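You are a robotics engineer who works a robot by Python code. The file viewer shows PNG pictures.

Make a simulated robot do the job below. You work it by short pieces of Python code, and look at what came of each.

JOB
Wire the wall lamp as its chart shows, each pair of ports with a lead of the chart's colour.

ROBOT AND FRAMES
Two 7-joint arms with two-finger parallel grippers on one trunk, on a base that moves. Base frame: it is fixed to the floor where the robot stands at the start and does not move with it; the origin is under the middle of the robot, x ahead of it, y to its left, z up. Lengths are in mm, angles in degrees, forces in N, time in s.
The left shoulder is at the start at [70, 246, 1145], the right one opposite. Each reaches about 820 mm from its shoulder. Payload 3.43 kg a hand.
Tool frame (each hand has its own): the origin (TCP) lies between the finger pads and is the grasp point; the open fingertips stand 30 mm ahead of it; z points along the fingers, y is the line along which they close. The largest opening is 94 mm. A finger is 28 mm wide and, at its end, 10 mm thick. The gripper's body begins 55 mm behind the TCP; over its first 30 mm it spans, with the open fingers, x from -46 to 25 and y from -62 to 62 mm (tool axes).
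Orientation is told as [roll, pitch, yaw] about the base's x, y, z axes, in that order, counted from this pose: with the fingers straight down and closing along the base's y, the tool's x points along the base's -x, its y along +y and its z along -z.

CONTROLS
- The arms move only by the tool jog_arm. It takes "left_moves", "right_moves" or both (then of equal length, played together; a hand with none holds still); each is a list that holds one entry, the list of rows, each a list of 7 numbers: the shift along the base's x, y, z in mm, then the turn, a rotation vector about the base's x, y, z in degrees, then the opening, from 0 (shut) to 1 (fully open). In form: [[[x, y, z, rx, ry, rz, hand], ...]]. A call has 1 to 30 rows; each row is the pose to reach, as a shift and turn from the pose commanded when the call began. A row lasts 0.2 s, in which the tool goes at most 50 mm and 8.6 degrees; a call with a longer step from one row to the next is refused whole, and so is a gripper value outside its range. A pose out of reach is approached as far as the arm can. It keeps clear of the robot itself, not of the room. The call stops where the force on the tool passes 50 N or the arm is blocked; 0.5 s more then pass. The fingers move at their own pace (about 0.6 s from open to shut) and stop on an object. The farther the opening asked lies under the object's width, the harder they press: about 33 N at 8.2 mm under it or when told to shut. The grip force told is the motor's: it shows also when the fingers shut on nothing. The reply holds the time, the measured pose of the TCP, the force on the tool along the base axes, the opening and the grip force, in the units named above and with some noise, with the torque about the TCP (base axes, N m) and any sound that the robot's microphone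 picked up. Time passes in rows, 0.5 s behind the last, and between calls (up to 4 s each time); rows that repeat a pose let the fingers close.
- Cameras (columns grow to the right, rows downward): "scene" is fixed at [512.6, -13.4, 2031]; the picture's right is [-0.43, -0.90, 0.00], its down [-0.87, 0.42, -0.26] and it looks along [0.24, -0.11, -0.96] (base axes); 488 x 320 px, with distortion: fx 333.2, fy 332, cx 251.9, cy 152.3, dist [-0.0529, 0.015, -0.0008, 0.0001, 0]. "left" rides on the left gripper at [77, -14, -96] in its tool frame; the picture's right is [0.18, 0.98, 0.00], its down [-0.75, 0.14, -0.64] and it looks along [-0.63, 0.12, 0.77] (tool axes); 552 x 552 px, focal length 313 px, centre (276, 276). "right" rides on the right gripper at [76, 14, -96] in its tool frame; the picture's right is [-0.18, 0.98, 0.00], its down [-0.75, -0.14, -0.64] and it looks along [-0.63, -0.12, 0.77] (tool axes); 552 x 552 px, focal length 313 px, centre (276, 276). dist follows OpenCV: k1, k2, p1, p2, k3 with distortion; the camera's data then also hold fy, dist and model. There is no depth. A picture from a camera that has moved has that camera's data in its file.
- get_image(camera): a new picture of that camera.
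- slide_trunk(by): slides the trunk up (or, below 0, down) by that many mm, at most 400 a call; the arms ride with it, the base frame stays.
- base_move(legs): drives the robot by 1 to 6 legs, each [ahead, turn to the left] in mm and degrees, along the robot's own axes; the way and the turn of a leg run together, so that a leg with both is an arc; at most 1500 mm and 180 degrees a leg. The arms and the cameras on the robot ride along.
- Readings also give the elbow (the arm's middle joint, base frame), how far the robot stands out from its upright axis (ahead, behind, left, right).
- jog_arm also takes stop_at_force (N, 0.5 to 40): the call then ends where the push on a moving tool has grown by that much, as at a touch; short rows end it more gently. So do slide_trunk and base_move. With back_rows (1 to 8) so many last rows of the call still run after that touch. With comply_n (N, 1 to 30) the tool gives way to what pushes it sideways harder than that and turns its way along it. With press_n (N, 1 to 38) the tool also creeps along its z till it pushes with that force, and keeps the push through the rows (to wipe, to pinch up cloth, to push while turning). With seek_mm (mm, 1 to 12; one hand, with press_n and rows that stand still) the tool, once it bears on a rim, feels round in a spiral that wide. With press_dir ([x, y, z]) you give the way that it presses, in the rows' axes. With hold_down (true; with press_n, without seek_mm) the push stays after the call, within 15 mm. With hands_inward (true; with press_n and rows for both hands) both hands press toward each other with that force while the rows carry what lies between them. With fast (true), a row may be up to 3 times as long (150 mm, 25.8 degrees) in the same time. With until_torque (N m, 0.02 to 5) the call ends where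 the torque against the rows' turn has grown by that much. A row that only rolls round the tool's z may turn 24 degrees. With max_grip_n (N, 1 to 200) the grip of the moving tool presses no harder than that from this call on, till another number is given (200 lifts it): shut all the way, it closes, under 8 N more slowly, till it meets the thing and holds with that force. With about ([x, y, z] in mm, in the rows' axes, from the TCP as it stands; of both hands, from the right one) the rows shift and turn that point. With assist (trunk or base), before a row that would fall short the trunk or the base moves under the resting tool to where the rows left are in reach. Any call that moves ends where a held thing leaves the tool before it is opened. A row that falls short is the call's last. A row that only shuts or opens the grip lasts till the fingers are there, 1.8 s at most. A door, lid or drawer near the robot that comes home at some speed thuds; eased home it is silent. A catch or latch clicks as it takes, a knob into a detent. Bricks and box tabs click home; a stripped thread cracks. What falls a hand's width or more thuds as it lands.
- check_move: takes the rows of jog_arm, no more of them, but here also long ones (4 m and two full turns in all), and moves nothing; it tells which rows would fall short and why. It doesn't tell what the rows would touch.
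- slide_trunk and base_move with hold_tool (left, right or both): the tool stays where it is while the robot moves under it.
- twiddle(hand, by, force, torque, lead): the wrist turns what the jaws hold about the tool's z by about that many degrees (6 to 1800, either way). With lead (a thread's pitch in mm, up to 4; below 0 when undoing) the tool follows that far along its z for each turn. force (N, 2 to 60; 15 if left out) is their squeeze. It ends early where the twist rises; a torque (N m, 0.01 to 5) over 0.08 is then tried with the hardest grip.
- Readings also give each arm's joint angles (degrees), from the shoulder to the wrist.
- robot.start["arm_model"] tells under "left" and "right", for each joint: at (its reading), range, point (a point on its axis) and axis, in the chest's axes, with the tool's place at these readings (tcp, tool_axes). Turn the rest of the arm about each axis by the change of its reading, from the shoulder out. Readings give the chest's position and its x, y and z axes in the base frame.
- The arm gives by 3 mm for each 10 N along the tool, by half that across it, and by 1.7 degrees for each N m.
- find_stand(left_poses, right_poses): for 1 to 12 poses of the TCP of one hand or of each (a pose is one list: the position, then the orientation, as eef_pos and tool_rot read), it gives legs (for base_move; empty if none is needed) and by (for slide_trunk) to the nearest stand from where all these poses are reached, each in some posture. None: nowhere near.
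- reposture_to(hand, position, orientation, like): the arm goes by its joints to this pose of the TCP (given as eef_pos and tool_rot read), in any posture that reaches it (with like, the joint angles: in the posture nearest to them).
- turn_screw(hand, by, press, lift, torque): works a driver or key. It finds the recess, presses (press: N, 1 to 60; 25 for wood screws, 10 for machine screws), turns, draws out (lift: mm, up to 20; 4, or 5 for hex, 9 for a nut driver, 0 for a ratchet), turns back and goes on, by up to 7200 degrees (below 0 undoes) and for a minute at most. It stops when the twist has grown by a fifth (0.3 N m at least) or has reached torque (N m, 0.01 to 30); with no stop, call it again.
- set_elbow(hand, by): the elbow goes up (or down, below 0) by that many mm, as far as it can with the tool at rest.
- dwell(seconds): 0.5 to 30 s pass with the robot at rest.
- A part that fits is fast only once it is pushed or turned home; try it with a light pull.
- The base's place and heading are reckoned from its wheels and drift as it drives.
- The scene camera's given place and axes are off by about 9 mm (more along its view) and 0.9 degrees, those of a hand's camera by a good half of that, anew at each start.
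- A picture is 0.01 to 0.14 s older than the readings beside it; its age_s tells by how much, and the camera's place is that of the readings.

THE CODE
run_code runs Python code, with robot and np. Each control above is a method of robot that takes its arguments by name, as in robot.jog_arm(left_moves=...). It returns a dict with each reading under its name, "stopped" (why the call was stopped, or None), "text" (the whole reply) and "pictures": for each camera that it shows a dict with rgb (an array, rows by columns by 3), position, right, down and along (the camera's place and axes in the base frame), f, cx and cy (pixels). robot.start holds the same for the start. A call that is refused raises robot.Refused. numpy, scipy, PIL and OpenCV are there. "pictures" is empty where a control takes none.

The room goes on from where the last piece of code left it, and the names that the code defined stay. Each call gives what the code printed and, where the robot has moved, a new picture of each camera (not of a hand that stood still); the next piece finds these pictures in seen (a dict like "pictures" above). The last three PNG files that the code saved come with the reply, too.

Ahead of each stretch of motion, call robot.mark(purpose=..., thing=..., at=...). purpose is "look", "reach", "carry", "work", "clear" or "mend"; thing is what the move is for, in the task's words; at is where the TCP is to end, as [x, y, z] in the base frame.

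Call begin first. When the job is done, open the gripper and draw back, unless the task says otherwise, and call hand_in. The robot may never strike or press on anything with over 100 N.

Request:
begin()

```text
The code runs in /workdir/runs/start0.
clock: 0.0
left_eef_pos: [489.5, 1.0, 1195.3]
left_tool_rot: [0.0, 0.1, 0.1]
left_contact_force: [-0.1, -0.2, -0.7]
left_ft_torque: [0.01, 0.0, 0.03]
left_opening: 94.0
left_finger_force: 0.0
left_joint angles: [154.1, -6.2, 36.5, 71.5, 20.8, -101.2, 68.1]
left_elbow: [215.1, 196.5, 1392.7]
right_eef_pos: [389.5, -440.5, 1176.6]
right_tool_rot: [0.0, 0.0, 0.0]
right_contact_force: [0.1, 0.2, -0.7]
right_ft_torque: [0.01, 0.03, -0.03]
right_opening: 94.1
right_finger_force: 0.0
right_joint angles: [169.6, -9.6, -40.6, 103.7, 40.8, -89.3, -17.1]
right_elbow: [142.1, -218.0, 1423.7]
trunk travel left (down, up): [-725.0, 115.0]
robot x, y, heading: [0.8, -1.0, 0.0]
stands out: [546.0, 272.0, 309.0, 501.0]
chest position: [0.9, 0.6, 1144.7]
chest axes: [[1.0, 0.0, -0.0001], [0.0, 1.0, 0.0001], [0.0001, -0.0001, 1.0]]
at 0 s; pictures: scene, right, left
```

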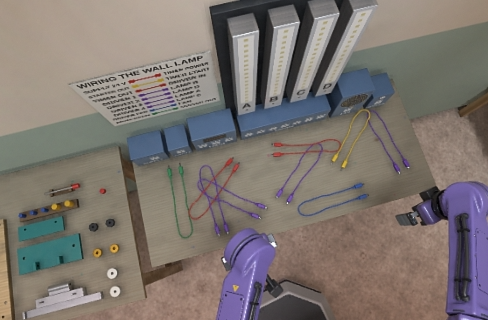

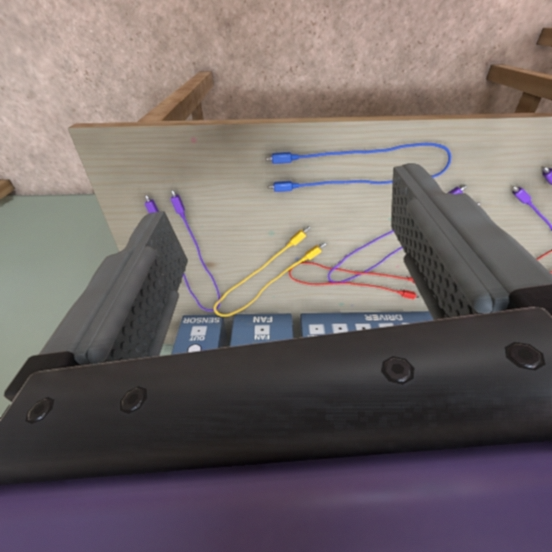

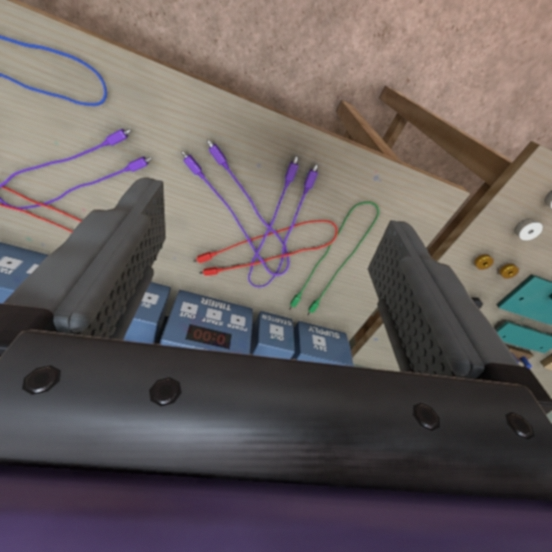

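```python
from PIL import Image
import cv2
print(robot.start.keys())
P=robot.start['pictures']
for k,v in P.items():
    print(k,{a:(b if a!='rgb' else b.shape) for a,b in v.items()})
print(robot.start['arm_model'])
def save(img,name,box=None,s=1):
    im=Image.fromarray(np.asarray(img).astype(np.uint8))
    if box: im=im.crop(box)
    im=im.resize((int(im.width*s),int(im.height*s)),Image.BICUBIC)
    im.save(name)
save(P['scene']['rgb'],'a.png',None,3)
save(P['scene']['rgb'],'b.png',(60,45,230,135),8)
```

```text
dict_keys(['stopped', 'text', 'clock', 'left_eef_pos', 'left_tool_rot', 'left_contact_force', 'left_ft_torque', 'left_opening', 'left_finger_force', 'left_joint angles', 'left_elbow', 'right_eef_pos', 'right_tool_rot', 'right_contact_force', 'right_ft_torque', 'right_opening', 'right_finger_force', 'right_joint angles', 'right_elbow', 'trunk travel left (down, up)', 'robot x, y, heading', 'stands out', 'chest position', 'chest axes', 'pictures', 'arm_model'])
scene {'position': array([ 512.6,  -13.4, 2031. ]), 'right': array([-0.4308, -0.9025,  0.    ]), 'down': array([-0.8706,  0.4156, -0.2634]), 'along': array([ 0.2377, -0.1134, -0.9647]), 'f': 333.2, 'cx': 251.9, 'cy': 152.3, 'fy': 332.0, 'dist': array([-0.0529,  0.015 , -0.0008,  0.0001,  0.    ]), 'model': 'radial', 'age_s': 0.028, 'rgb': (320, 488, 3)}
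right {'position': array([ 313. , -423.1, 1271.3]), 'right': array([0.1835, 0.983 , 0.0017]), 'down': array([ 0.7528, -0.1416,  0.6429]), 'along': array([ 0.6322, -0.1167, -0.766 ]), 'f': 313.4, 'cx': 276.0, 'cy': 276.0, 'age_s': 0.025, 'rgb': (552, 552, 3)}
left {'position': array([ 411.6,  -14.1, 1291.7]), 'right': array([-1.825e-01,  9.832e-01, -4.000e-04]), 'down': array([0.7534, 0.14  , 0.6425]), 'along': array([ 0.6317,  0.117 , -0.7662]), 'f': 313.4, 'cx': 276.0, 'cy': 276.0, 'age_s': 0.035, 'rgb': (552, 552, 3)}
{'left': {'at': [154.07, -6.22, 36.54, 71.48, 20.77, -101.18, 68.09], 'range': [[-66.0, 170.0], [-23.0, 147.0], [-147.0, 147.0], [2.0, 144.0], [-164.0, 164.0], [-164.0, 164.0], [-172.0, 172.0]], 'point': [[69.9, 177.2, 0.1], [69.9, 246.4, 0.0], [107.6, 237.0, 77.7], [216.3, 197.5, 246.8], [307.2, 136.3, 264.7], [488.4, 0.8, 241.0], [488.4, 0.8, 186.0]], 'axis': [[0.0, -1.0, 0.0001], [-0.8994, 0.0001, 0.4372], [-0.4346, 0.1082, -0.8941], [0.5735, 0.7987, -0.1822], [-0.7965, 0.5957, 0.104], [-0.8039, -0.3225, 0.4997], [-0.0007, 0.0003, 1.0]], 'slides': [False, False, False, False, False, False, False], 'tcp': [488.5, 0.8, 51.0], 'tool_axes': [[-1.0, 0.0005, -0.0007], [0.0005, 1.0, -0.0003], [0.0007, -0.0003, -1.0]]}, 'right': {'at': [169.6, -9.57, -40.61, 103.66, 40.8, -89.32, -17.05], 'range': [[-66.0, 170.0], [-23.0, 147.0], [-147.0, 147.0], [2.0, 144.0], [-164.0, 164.0], [-164.0, 164.0], [-172.0, 172.0]], 'point': [[69.9, -176.9, 0.1], [69.9, -246.1, 0.1], [85.3, -231.7, 84.4], [144.1, -217.0, 280.0], [229.8, -287.7, 280.1], [389.6, -438.5, 221.3], [389.6, -438.5, 166.3]], 'axis': [[0.0, -1.0, 0.0001], [0.9836, 0.0, -0.1804], [0.1779, 0.1664, 0.9699], [0.6175, 0.7485, -0.2417], [0.7025, -0.663, -0.2585], [-0.2536, -0.828, -0.5001], [0.0006, -0.0002, -1.0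]], 'slides': [False, False, False, False, False, False, False], 'tcp': [389.7, -438.5, 31.3], 'tool_axes': [[-1.0, -0.0001, -0.0006], [-0.0001, 1.0, -0.0002], [0.0006, -0.0002, -1.0]]}}
at 0 s; pictures: a.png, b.png
```

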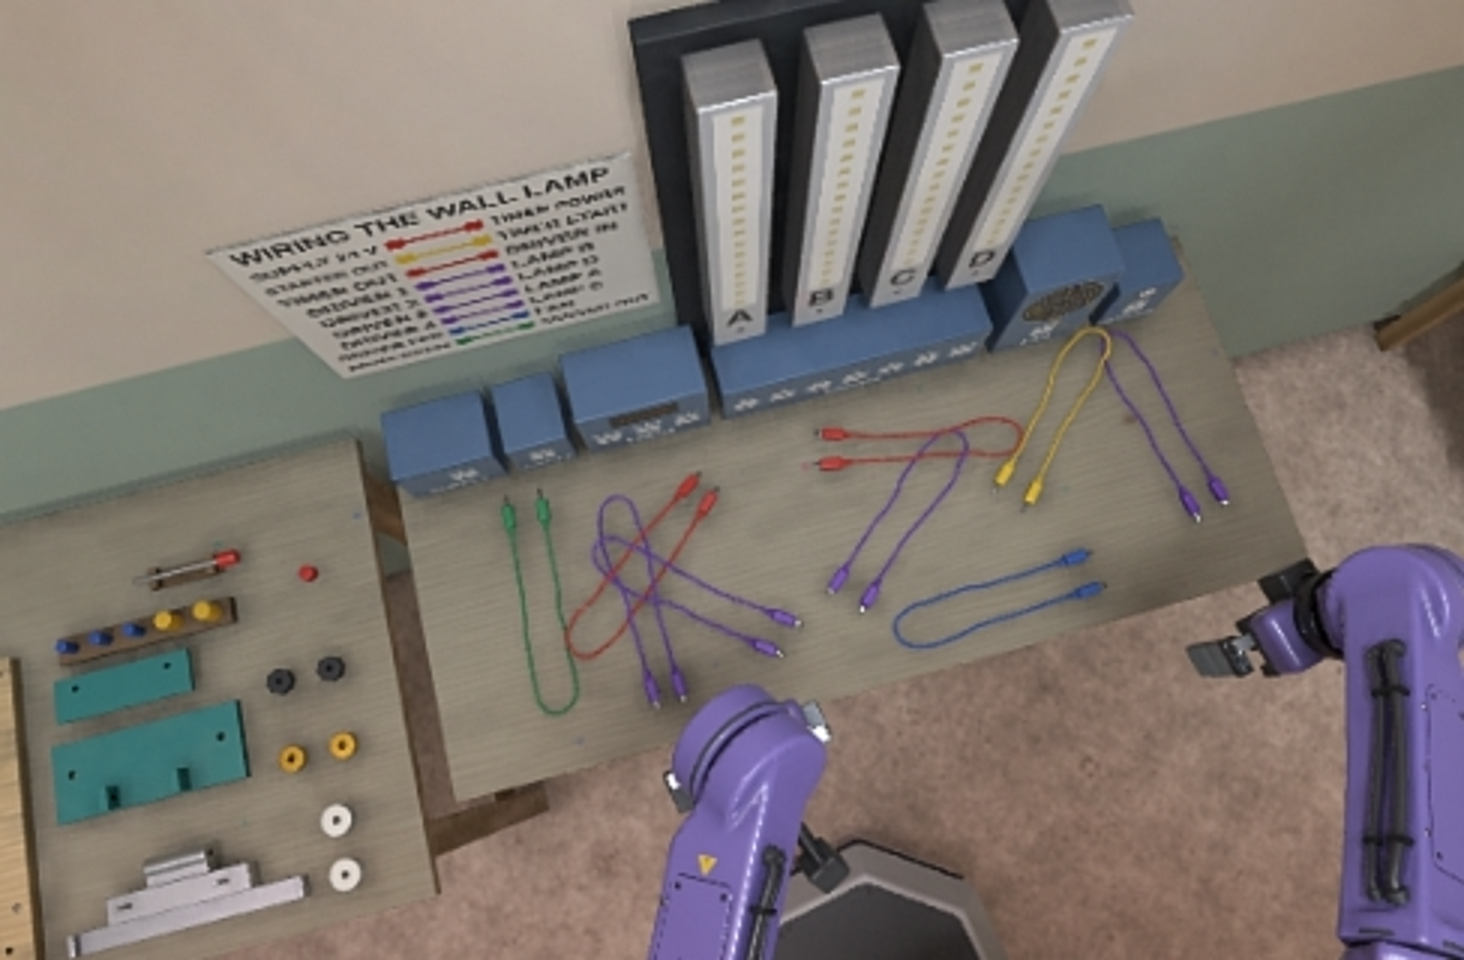

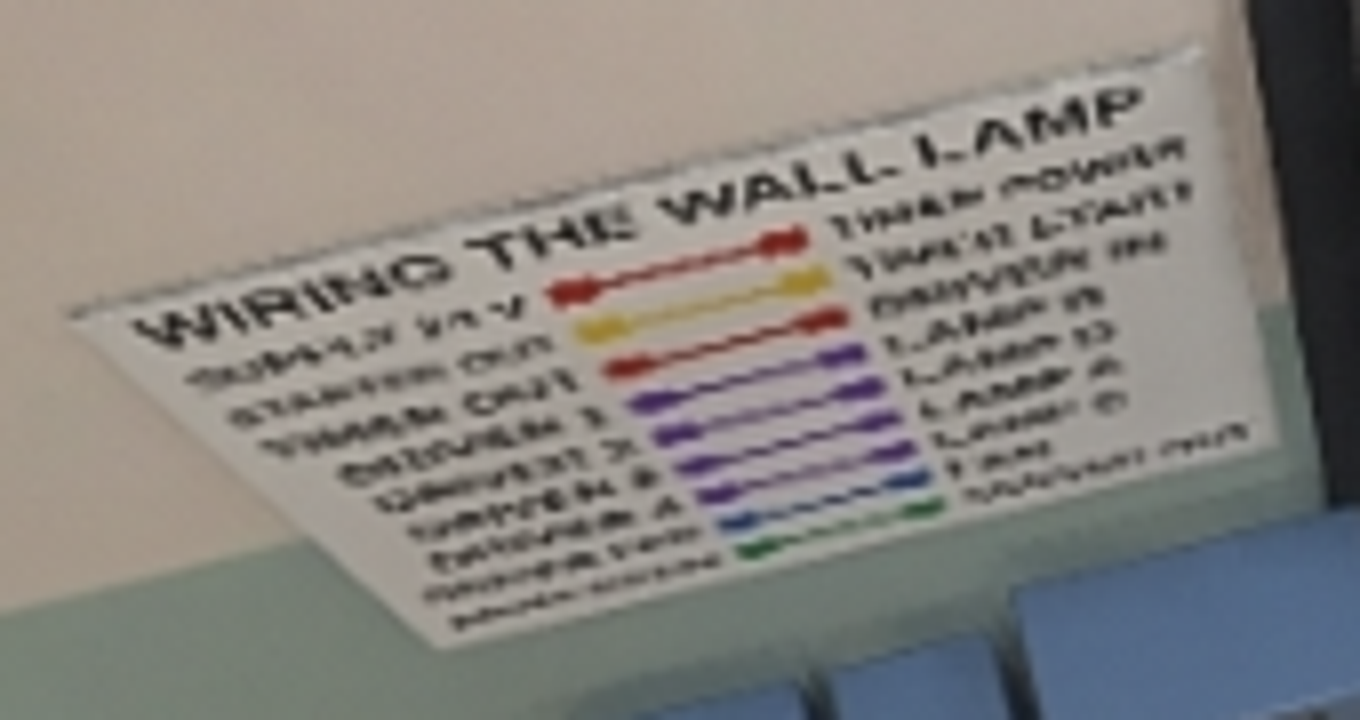

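```python
from scipy.spatial.transform import Rotation as Rot
from scipy.optimize import least_squares
def shot(cam,n=1):
    acc=None
    for i in range(n):
        p=robot.get_image(camera=cam)['pictures'][cam]
        a=p['rgb'].astype(float)
        acc=a if acc is None else acc+a
    p=dict(p); p['rgb']=(acc/n)
    return p
S0=shot('scene',12); L0=shot('left',6); R0=shot('right',6)
def save(img,name,box=None,s=1,rot=0):
    im=Image.fromarray(np.clip(np.asarray(img),0,255).astype(np.uint8))
    if box: im=im.crop(box)
    im=im.resize((int(im.width*s),int(im.height*s)),Image.BICUBIC)
    if rot: im=im.rotate(rot,expand=True)
    im.save(name)
save(S0['rgb'],'a.png',(60,45,230,135),8)
save(L0['rgb'],'b.png',(0,100,450,400),3,180)
save(R0['rgb'],'c.png',(100,100,552,400),3,180)
print(robot.get_image(camera='scene')['text'])
```

```text
taken
at 0 s; pictures: a.png, b.png, c.png
```

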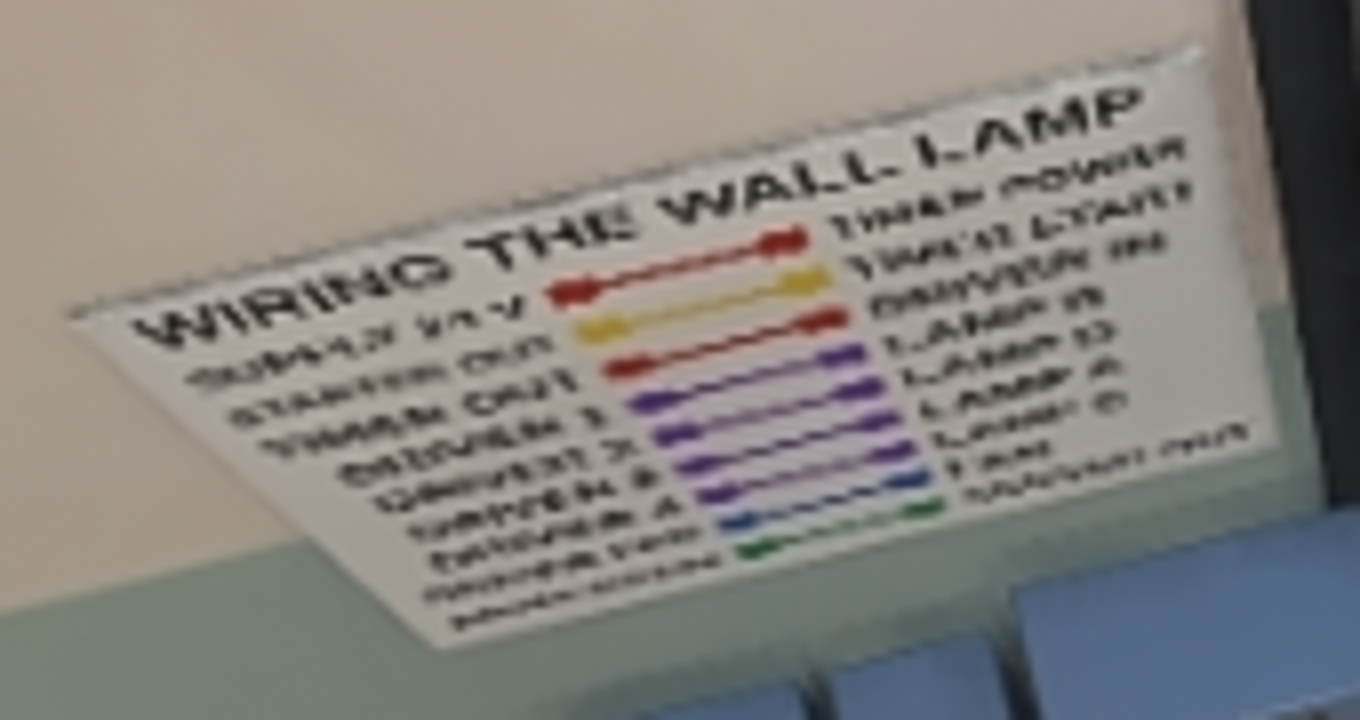

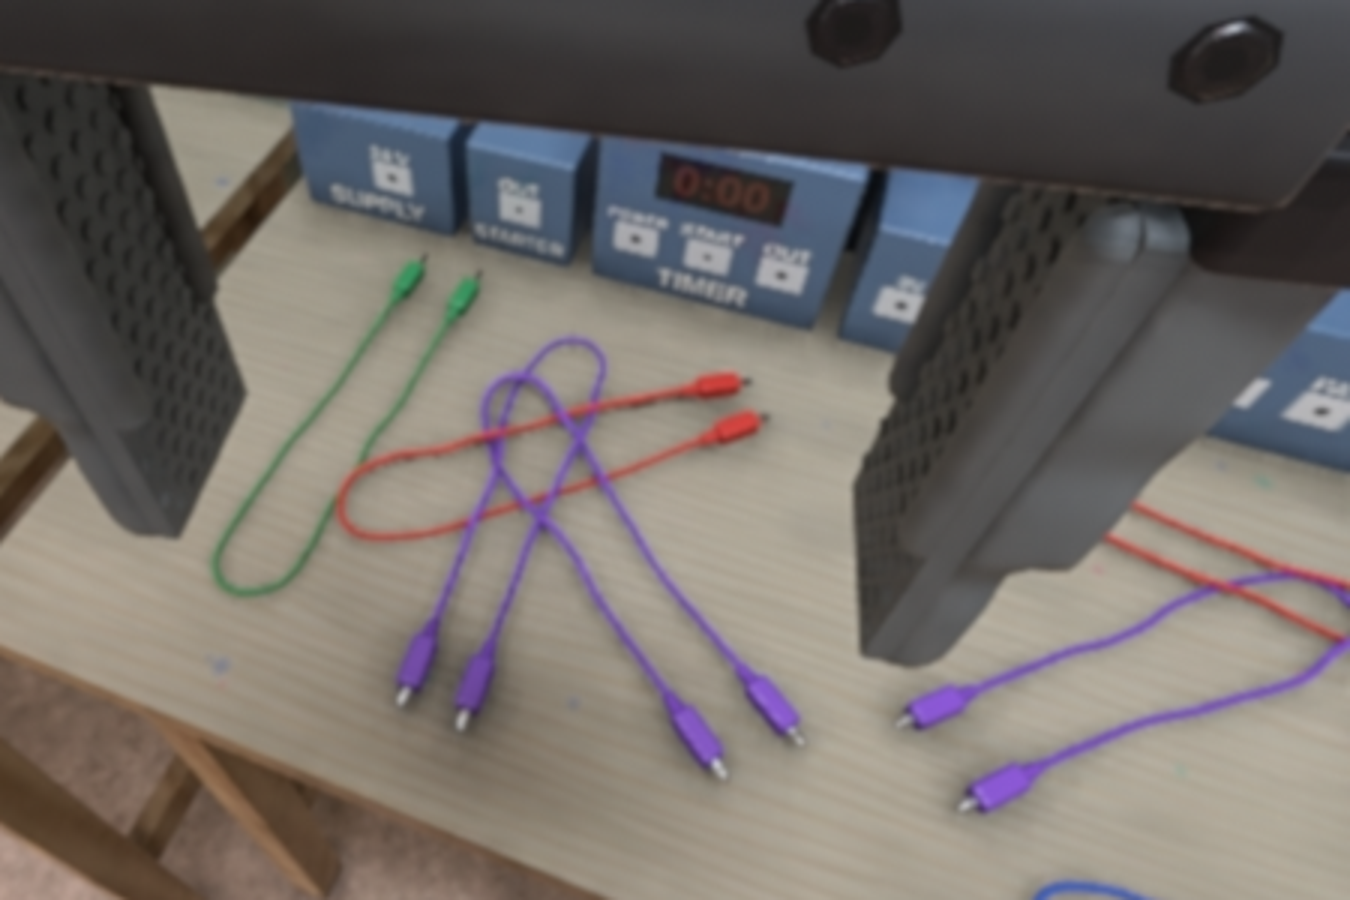

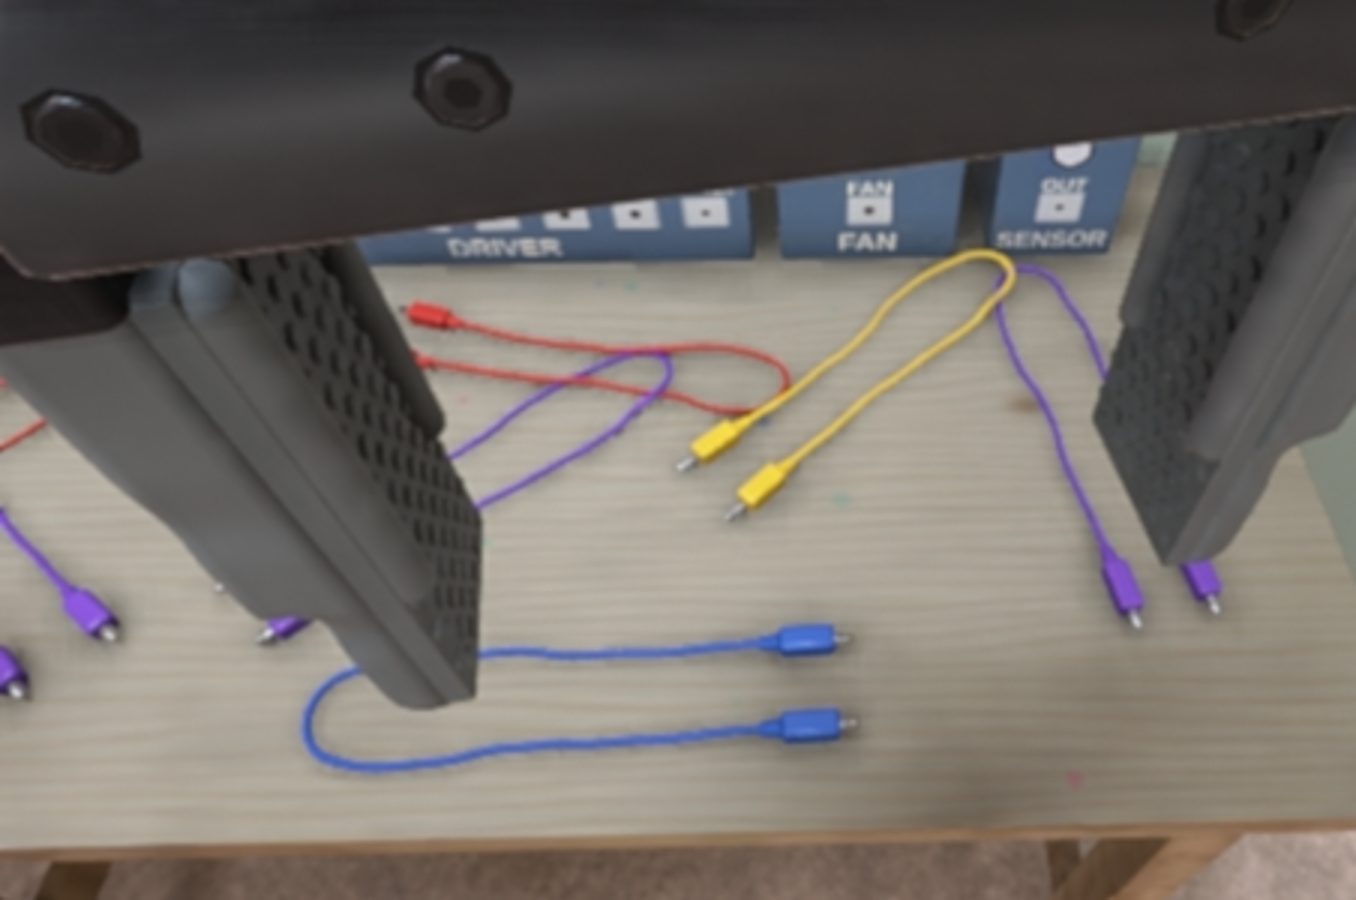

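```python
def camR(p): 
    M=np.array([p['right'],p['down'],p['along']],float).T
    U,_,Vt=np.linalg.svd(M); return U@Vt
def Kof(p): return np.array([[p['f'],0,p['cx']],[0,p.get('fy',p['f']),p['cy']],[0,0,1.]])
def ray(p,uv):
    d=np.array(p.get('dist',np.zeros(5)),float)
    x=cv2.undistortPoints(np.array([[uv]],float),Kof(p),d)[0,0]
    v=camR(p)@np.array([x[0],x[1],1.]); return np.array(p['position'],float),v/np.linalg.norm(v)
def proj(p,X):
    X=np.atleast_2d(np.array(X,float)); Xc=(X-np.array(p['position']))@camR(p)
    d=np.array(p.get('dist',np.zeros(5)),float)
    uv,_=cv2.projectPoints(Xc,np.zeros(3),np.zeros(3),Kof(p),d); return uv[:,0,:]
def tri(obs):
    A=np.zeros((3,3));b=np.zeros(3)
    for p,uv in obs:
        o,v=ray(p,uv);M=np.eye(3)-np.outer(v,v);A+=M;b+=M@o
    X=np.linalg.solve(A,b)
    return X,[np.round(proj(p,X)[0]-np.array(uv),1) for p,uv in obs]
def onz(p,uv,z):
    o,v=ray(p,uv); return o+v*(z-o[2])/v[2]
np.set_printoptions(precision=1,suppress=True,linewidth=160)
fS=lambda x,y:((x+.5)/3-.5,(y+.5)/3-.5)
fL=lambda x,y:(450-(x+.5)/3-.5,400-(y+.5)/3-.5)
fR=lambda x,y:(552-(x+.5)/3-.5,400-(y+.5)/3-.5)
pts={
'g1':[(S0,fS(508,518)),(L0,fL(409,280))],
'g2':[(S0,fS(543,508)),(L0,fL(464,297))],
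'r1a':[(S0,fS(687,488)),(L0,fL(718,385))],
'r1b':[(S0,fS(708,504)),(L0,fL(738,427))],
'p1a':[(S0,fS(652,688)),(L0,fL(416,662))],
'p1b':[(S0,fS(679,683)),(L0,fL(476,683))],
'p2a':[(S0,fS(764,647)),(L0,fL(698,735))],
'p2b':[(S0,fS(783,617)),(L0,fL(773,703)),(R0,fR(88,612))],
'p3a':[(S0,fS(838,579)),(L0,fL(938,706))],
'p3b':[(S0,fS(870,594)),(L0,fL(1002,787))],
'r2a':[(S0,fS(832,433)),(R0,fR(430,315))],
'ya':[(S0,fS(1005,474)),(R0,fR(716,441))],
'yb':[(S0,fS(1033,492)),(R0,fR(762,485))],
'ba':[(S0,fS(1076,557)),(R0,fR(806,639))],
'bb':[(S0,fS(1088,591)),(R0,fR(810,725))],
'p4a':[(S0,fS(1189,502)),(R0,fR(1123,587))],
'supply':[(S0,fS(463,474)),(L0,fL(392,177))],
'starter':[(S0,fS(543,456)),(L0,fL(519,210))],
'tpower':[(S0,fS(608,438)),(L0,fL(636,239))],
'tout':[(S0,fS(687,419)),(L0,fL(782,275))],
'din':[(S0,fS(746,404)),(L0,fL(900,305))],
'dfan':[(S0,fS(963,351)),(R0,fR(706,213))],
'fan':[(S0,fS(1043,332)),(R0,fR(869,210))],
'sensor':[(S0,fS(1133,309)),(R0,fR(1059,208))],
}
for k,o in pts.items():
    X,e=tri(o); print(k,X,e)
```

```text
g1 [877.1 155.7 810.4] [array([ 0.3, -0.3]), array([ 0.7, -0. ])]
g2 [870.6 112.4 807.5] [array([ 0.1, -0.1]), array([ 0.3, -0. ])]
r1a [812.8 -65.5 819.2] [array([ 1.2, -0.4]), array([2.5, 0.6])]
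r1b [783.4 -80.2 816.2] [array([ 1.2, -0.3]), array([2.3, 0.6])]
p1a [611.2  81.8 781.4] [array([-0.1,  0.1]), array([-0.2,  0. ])]
p1b [602.5  47.2 788.4] [array([ 0.3, -0.3]), array([ 1., -0.])]
p2a [594.8 -68.7 797.9] [array([ 1.5, -0.3]), array([3.5, 1.6])]
p2b [604.4 -98.4 827.7] [array([1.6, 3. ]), array([5.3, 0.6]), array([-6.2,  8.6])]
p3a [ 626.6 -185.   817. ] [array([1.8, 0.2]), array([4. , 2.9])]
p3b [ 592.5 -211.4  817.5] [array([1.8, 0.5]), array([4.3, 3.8])]
r2a [ 794.2 -248.5  815.2] [array([-1.2,  2.4]), array([-3.7,  3.6])]
ya [ 655.1 -423.9  811.6] [array([-1.1,  1.6]), array([-2.9,  2.8])]
yb [ 620.1 -446.2  808.7] [array([-1. ,  1.4]), array([-2.6,  2.5])]
ba [ 524.  -455.3  804.8] [array([-0.8,  1.5]), array([-2.7,  3.1])]
bb [ 480.4 -449.1  802.2] [array([-0.6,  1.4]), array([-2.4,  3.3])]
p4a [ 525.7 -634.1  786.8] [array([-0.4,  0.3]), array([-1. ,  0.6])]
supply [939.5 180.4 851.7] [array([ 0.1, -0.1]), array([ 0.3, -0. ])]
starter [917.7  81.9 853.9] [array([ 0.3, -0.2]), array([0.7, 0. ])]
tpower [905.  -1. 852.] [array([ 0.8, -0.4]), array([1.5, 0.2])]
tout [883.4 -99.2 856.1] [array([ 1. , -0.3]), array([1.9, 0.4])]
din [ 868.8 -173.2  857.2] [array([ 1.1, -0.1]), array([2.1, 0.7])]
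dfan [ 813.7 -439.1  854.4] [array([-1.4,  1.5]), array([-2.9,  2.3])]
fan [ 794.7 -546.4  853.6] [array([-1.1,  0.9]), array([-2.1,  1.4])]
sensor [ 774.6 -672.9  849.9] [array([-0.5,  0.3]), array([-1. ,  0.5])]
at 0 s; pictures: none, as the robot has not moved
```

```python
save(L0['rgb'],'a.png',(180,180,390,330),7,180)
save(L0['rgb'],'b.png',(0,0,276,300),4,180)
save(S0['rgb'],'c.png',(220,60,410,150),8)
```

```text
at 0 s; pictures: a.png, b.png, c.png
```

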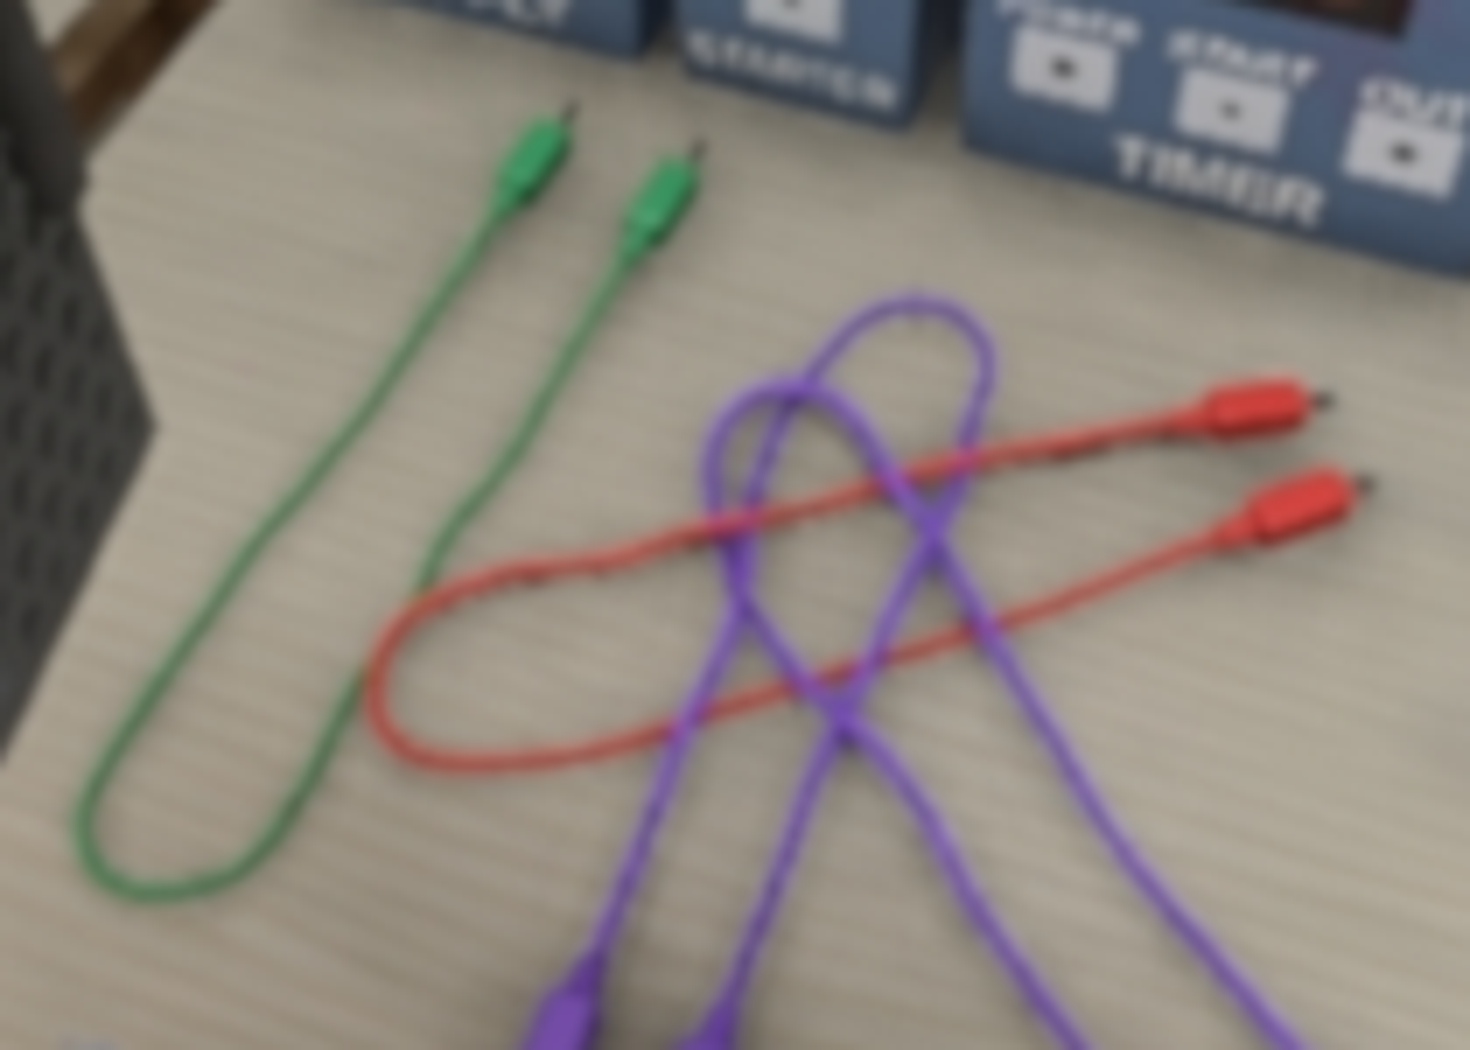

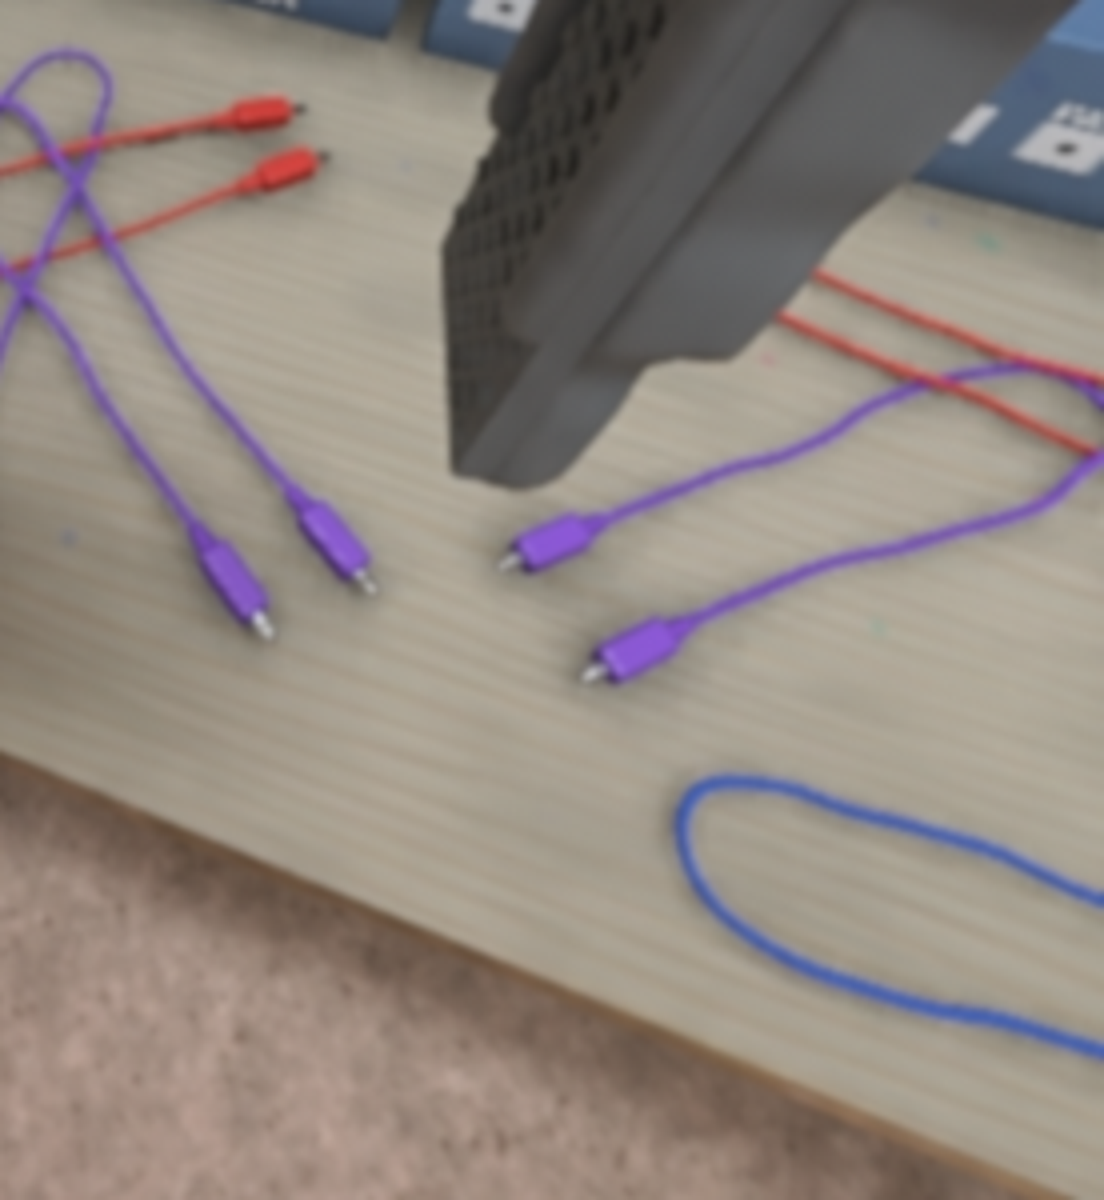

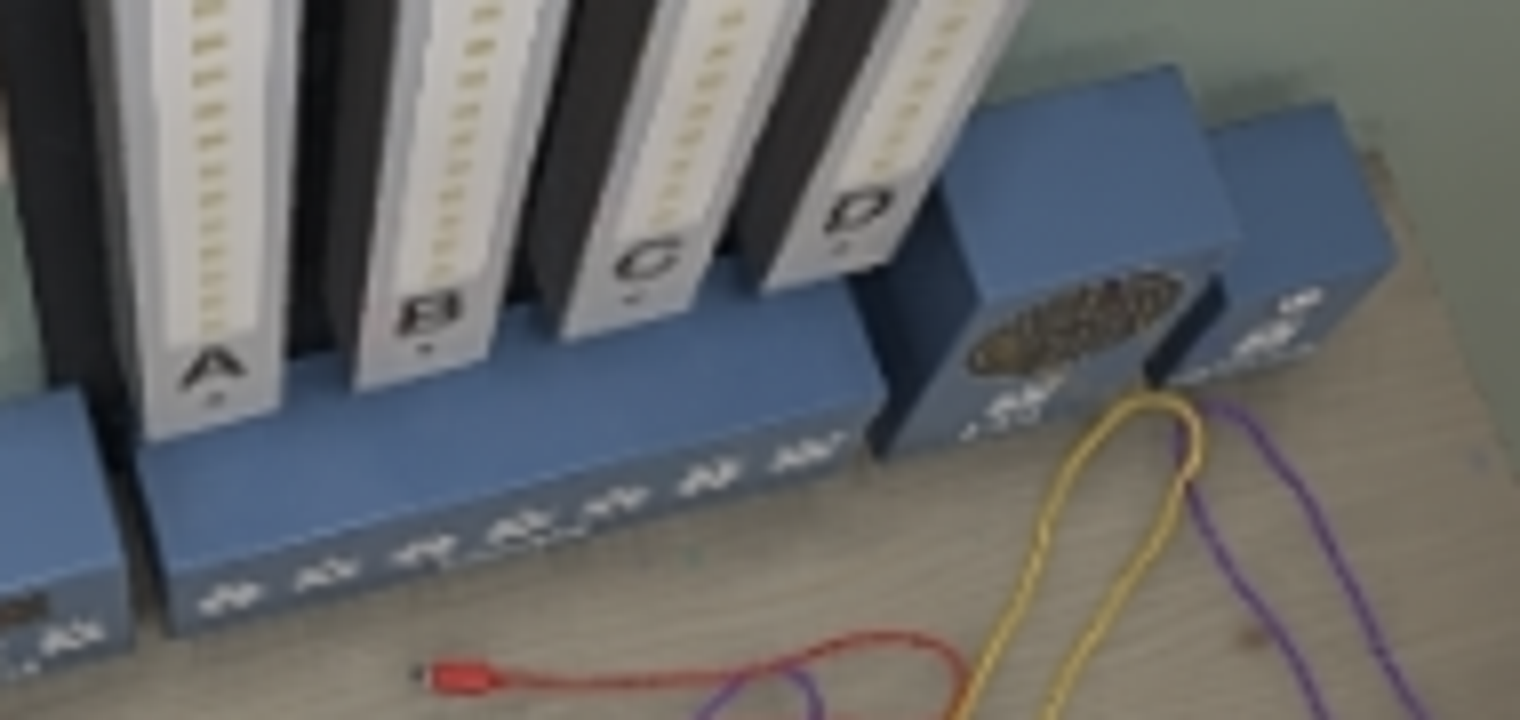

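```python
save(R0['rgb'],'a.png',(190,200,430,330),6,180)
save(L0['rgb'],'b.png',(0,0,552,400),2.6,0)
save(R0['rgb'],'c.png',(0,0,552,400),2.6,0)
```

```text
at 0 s; pictures: a.png, b.png, c.png
```

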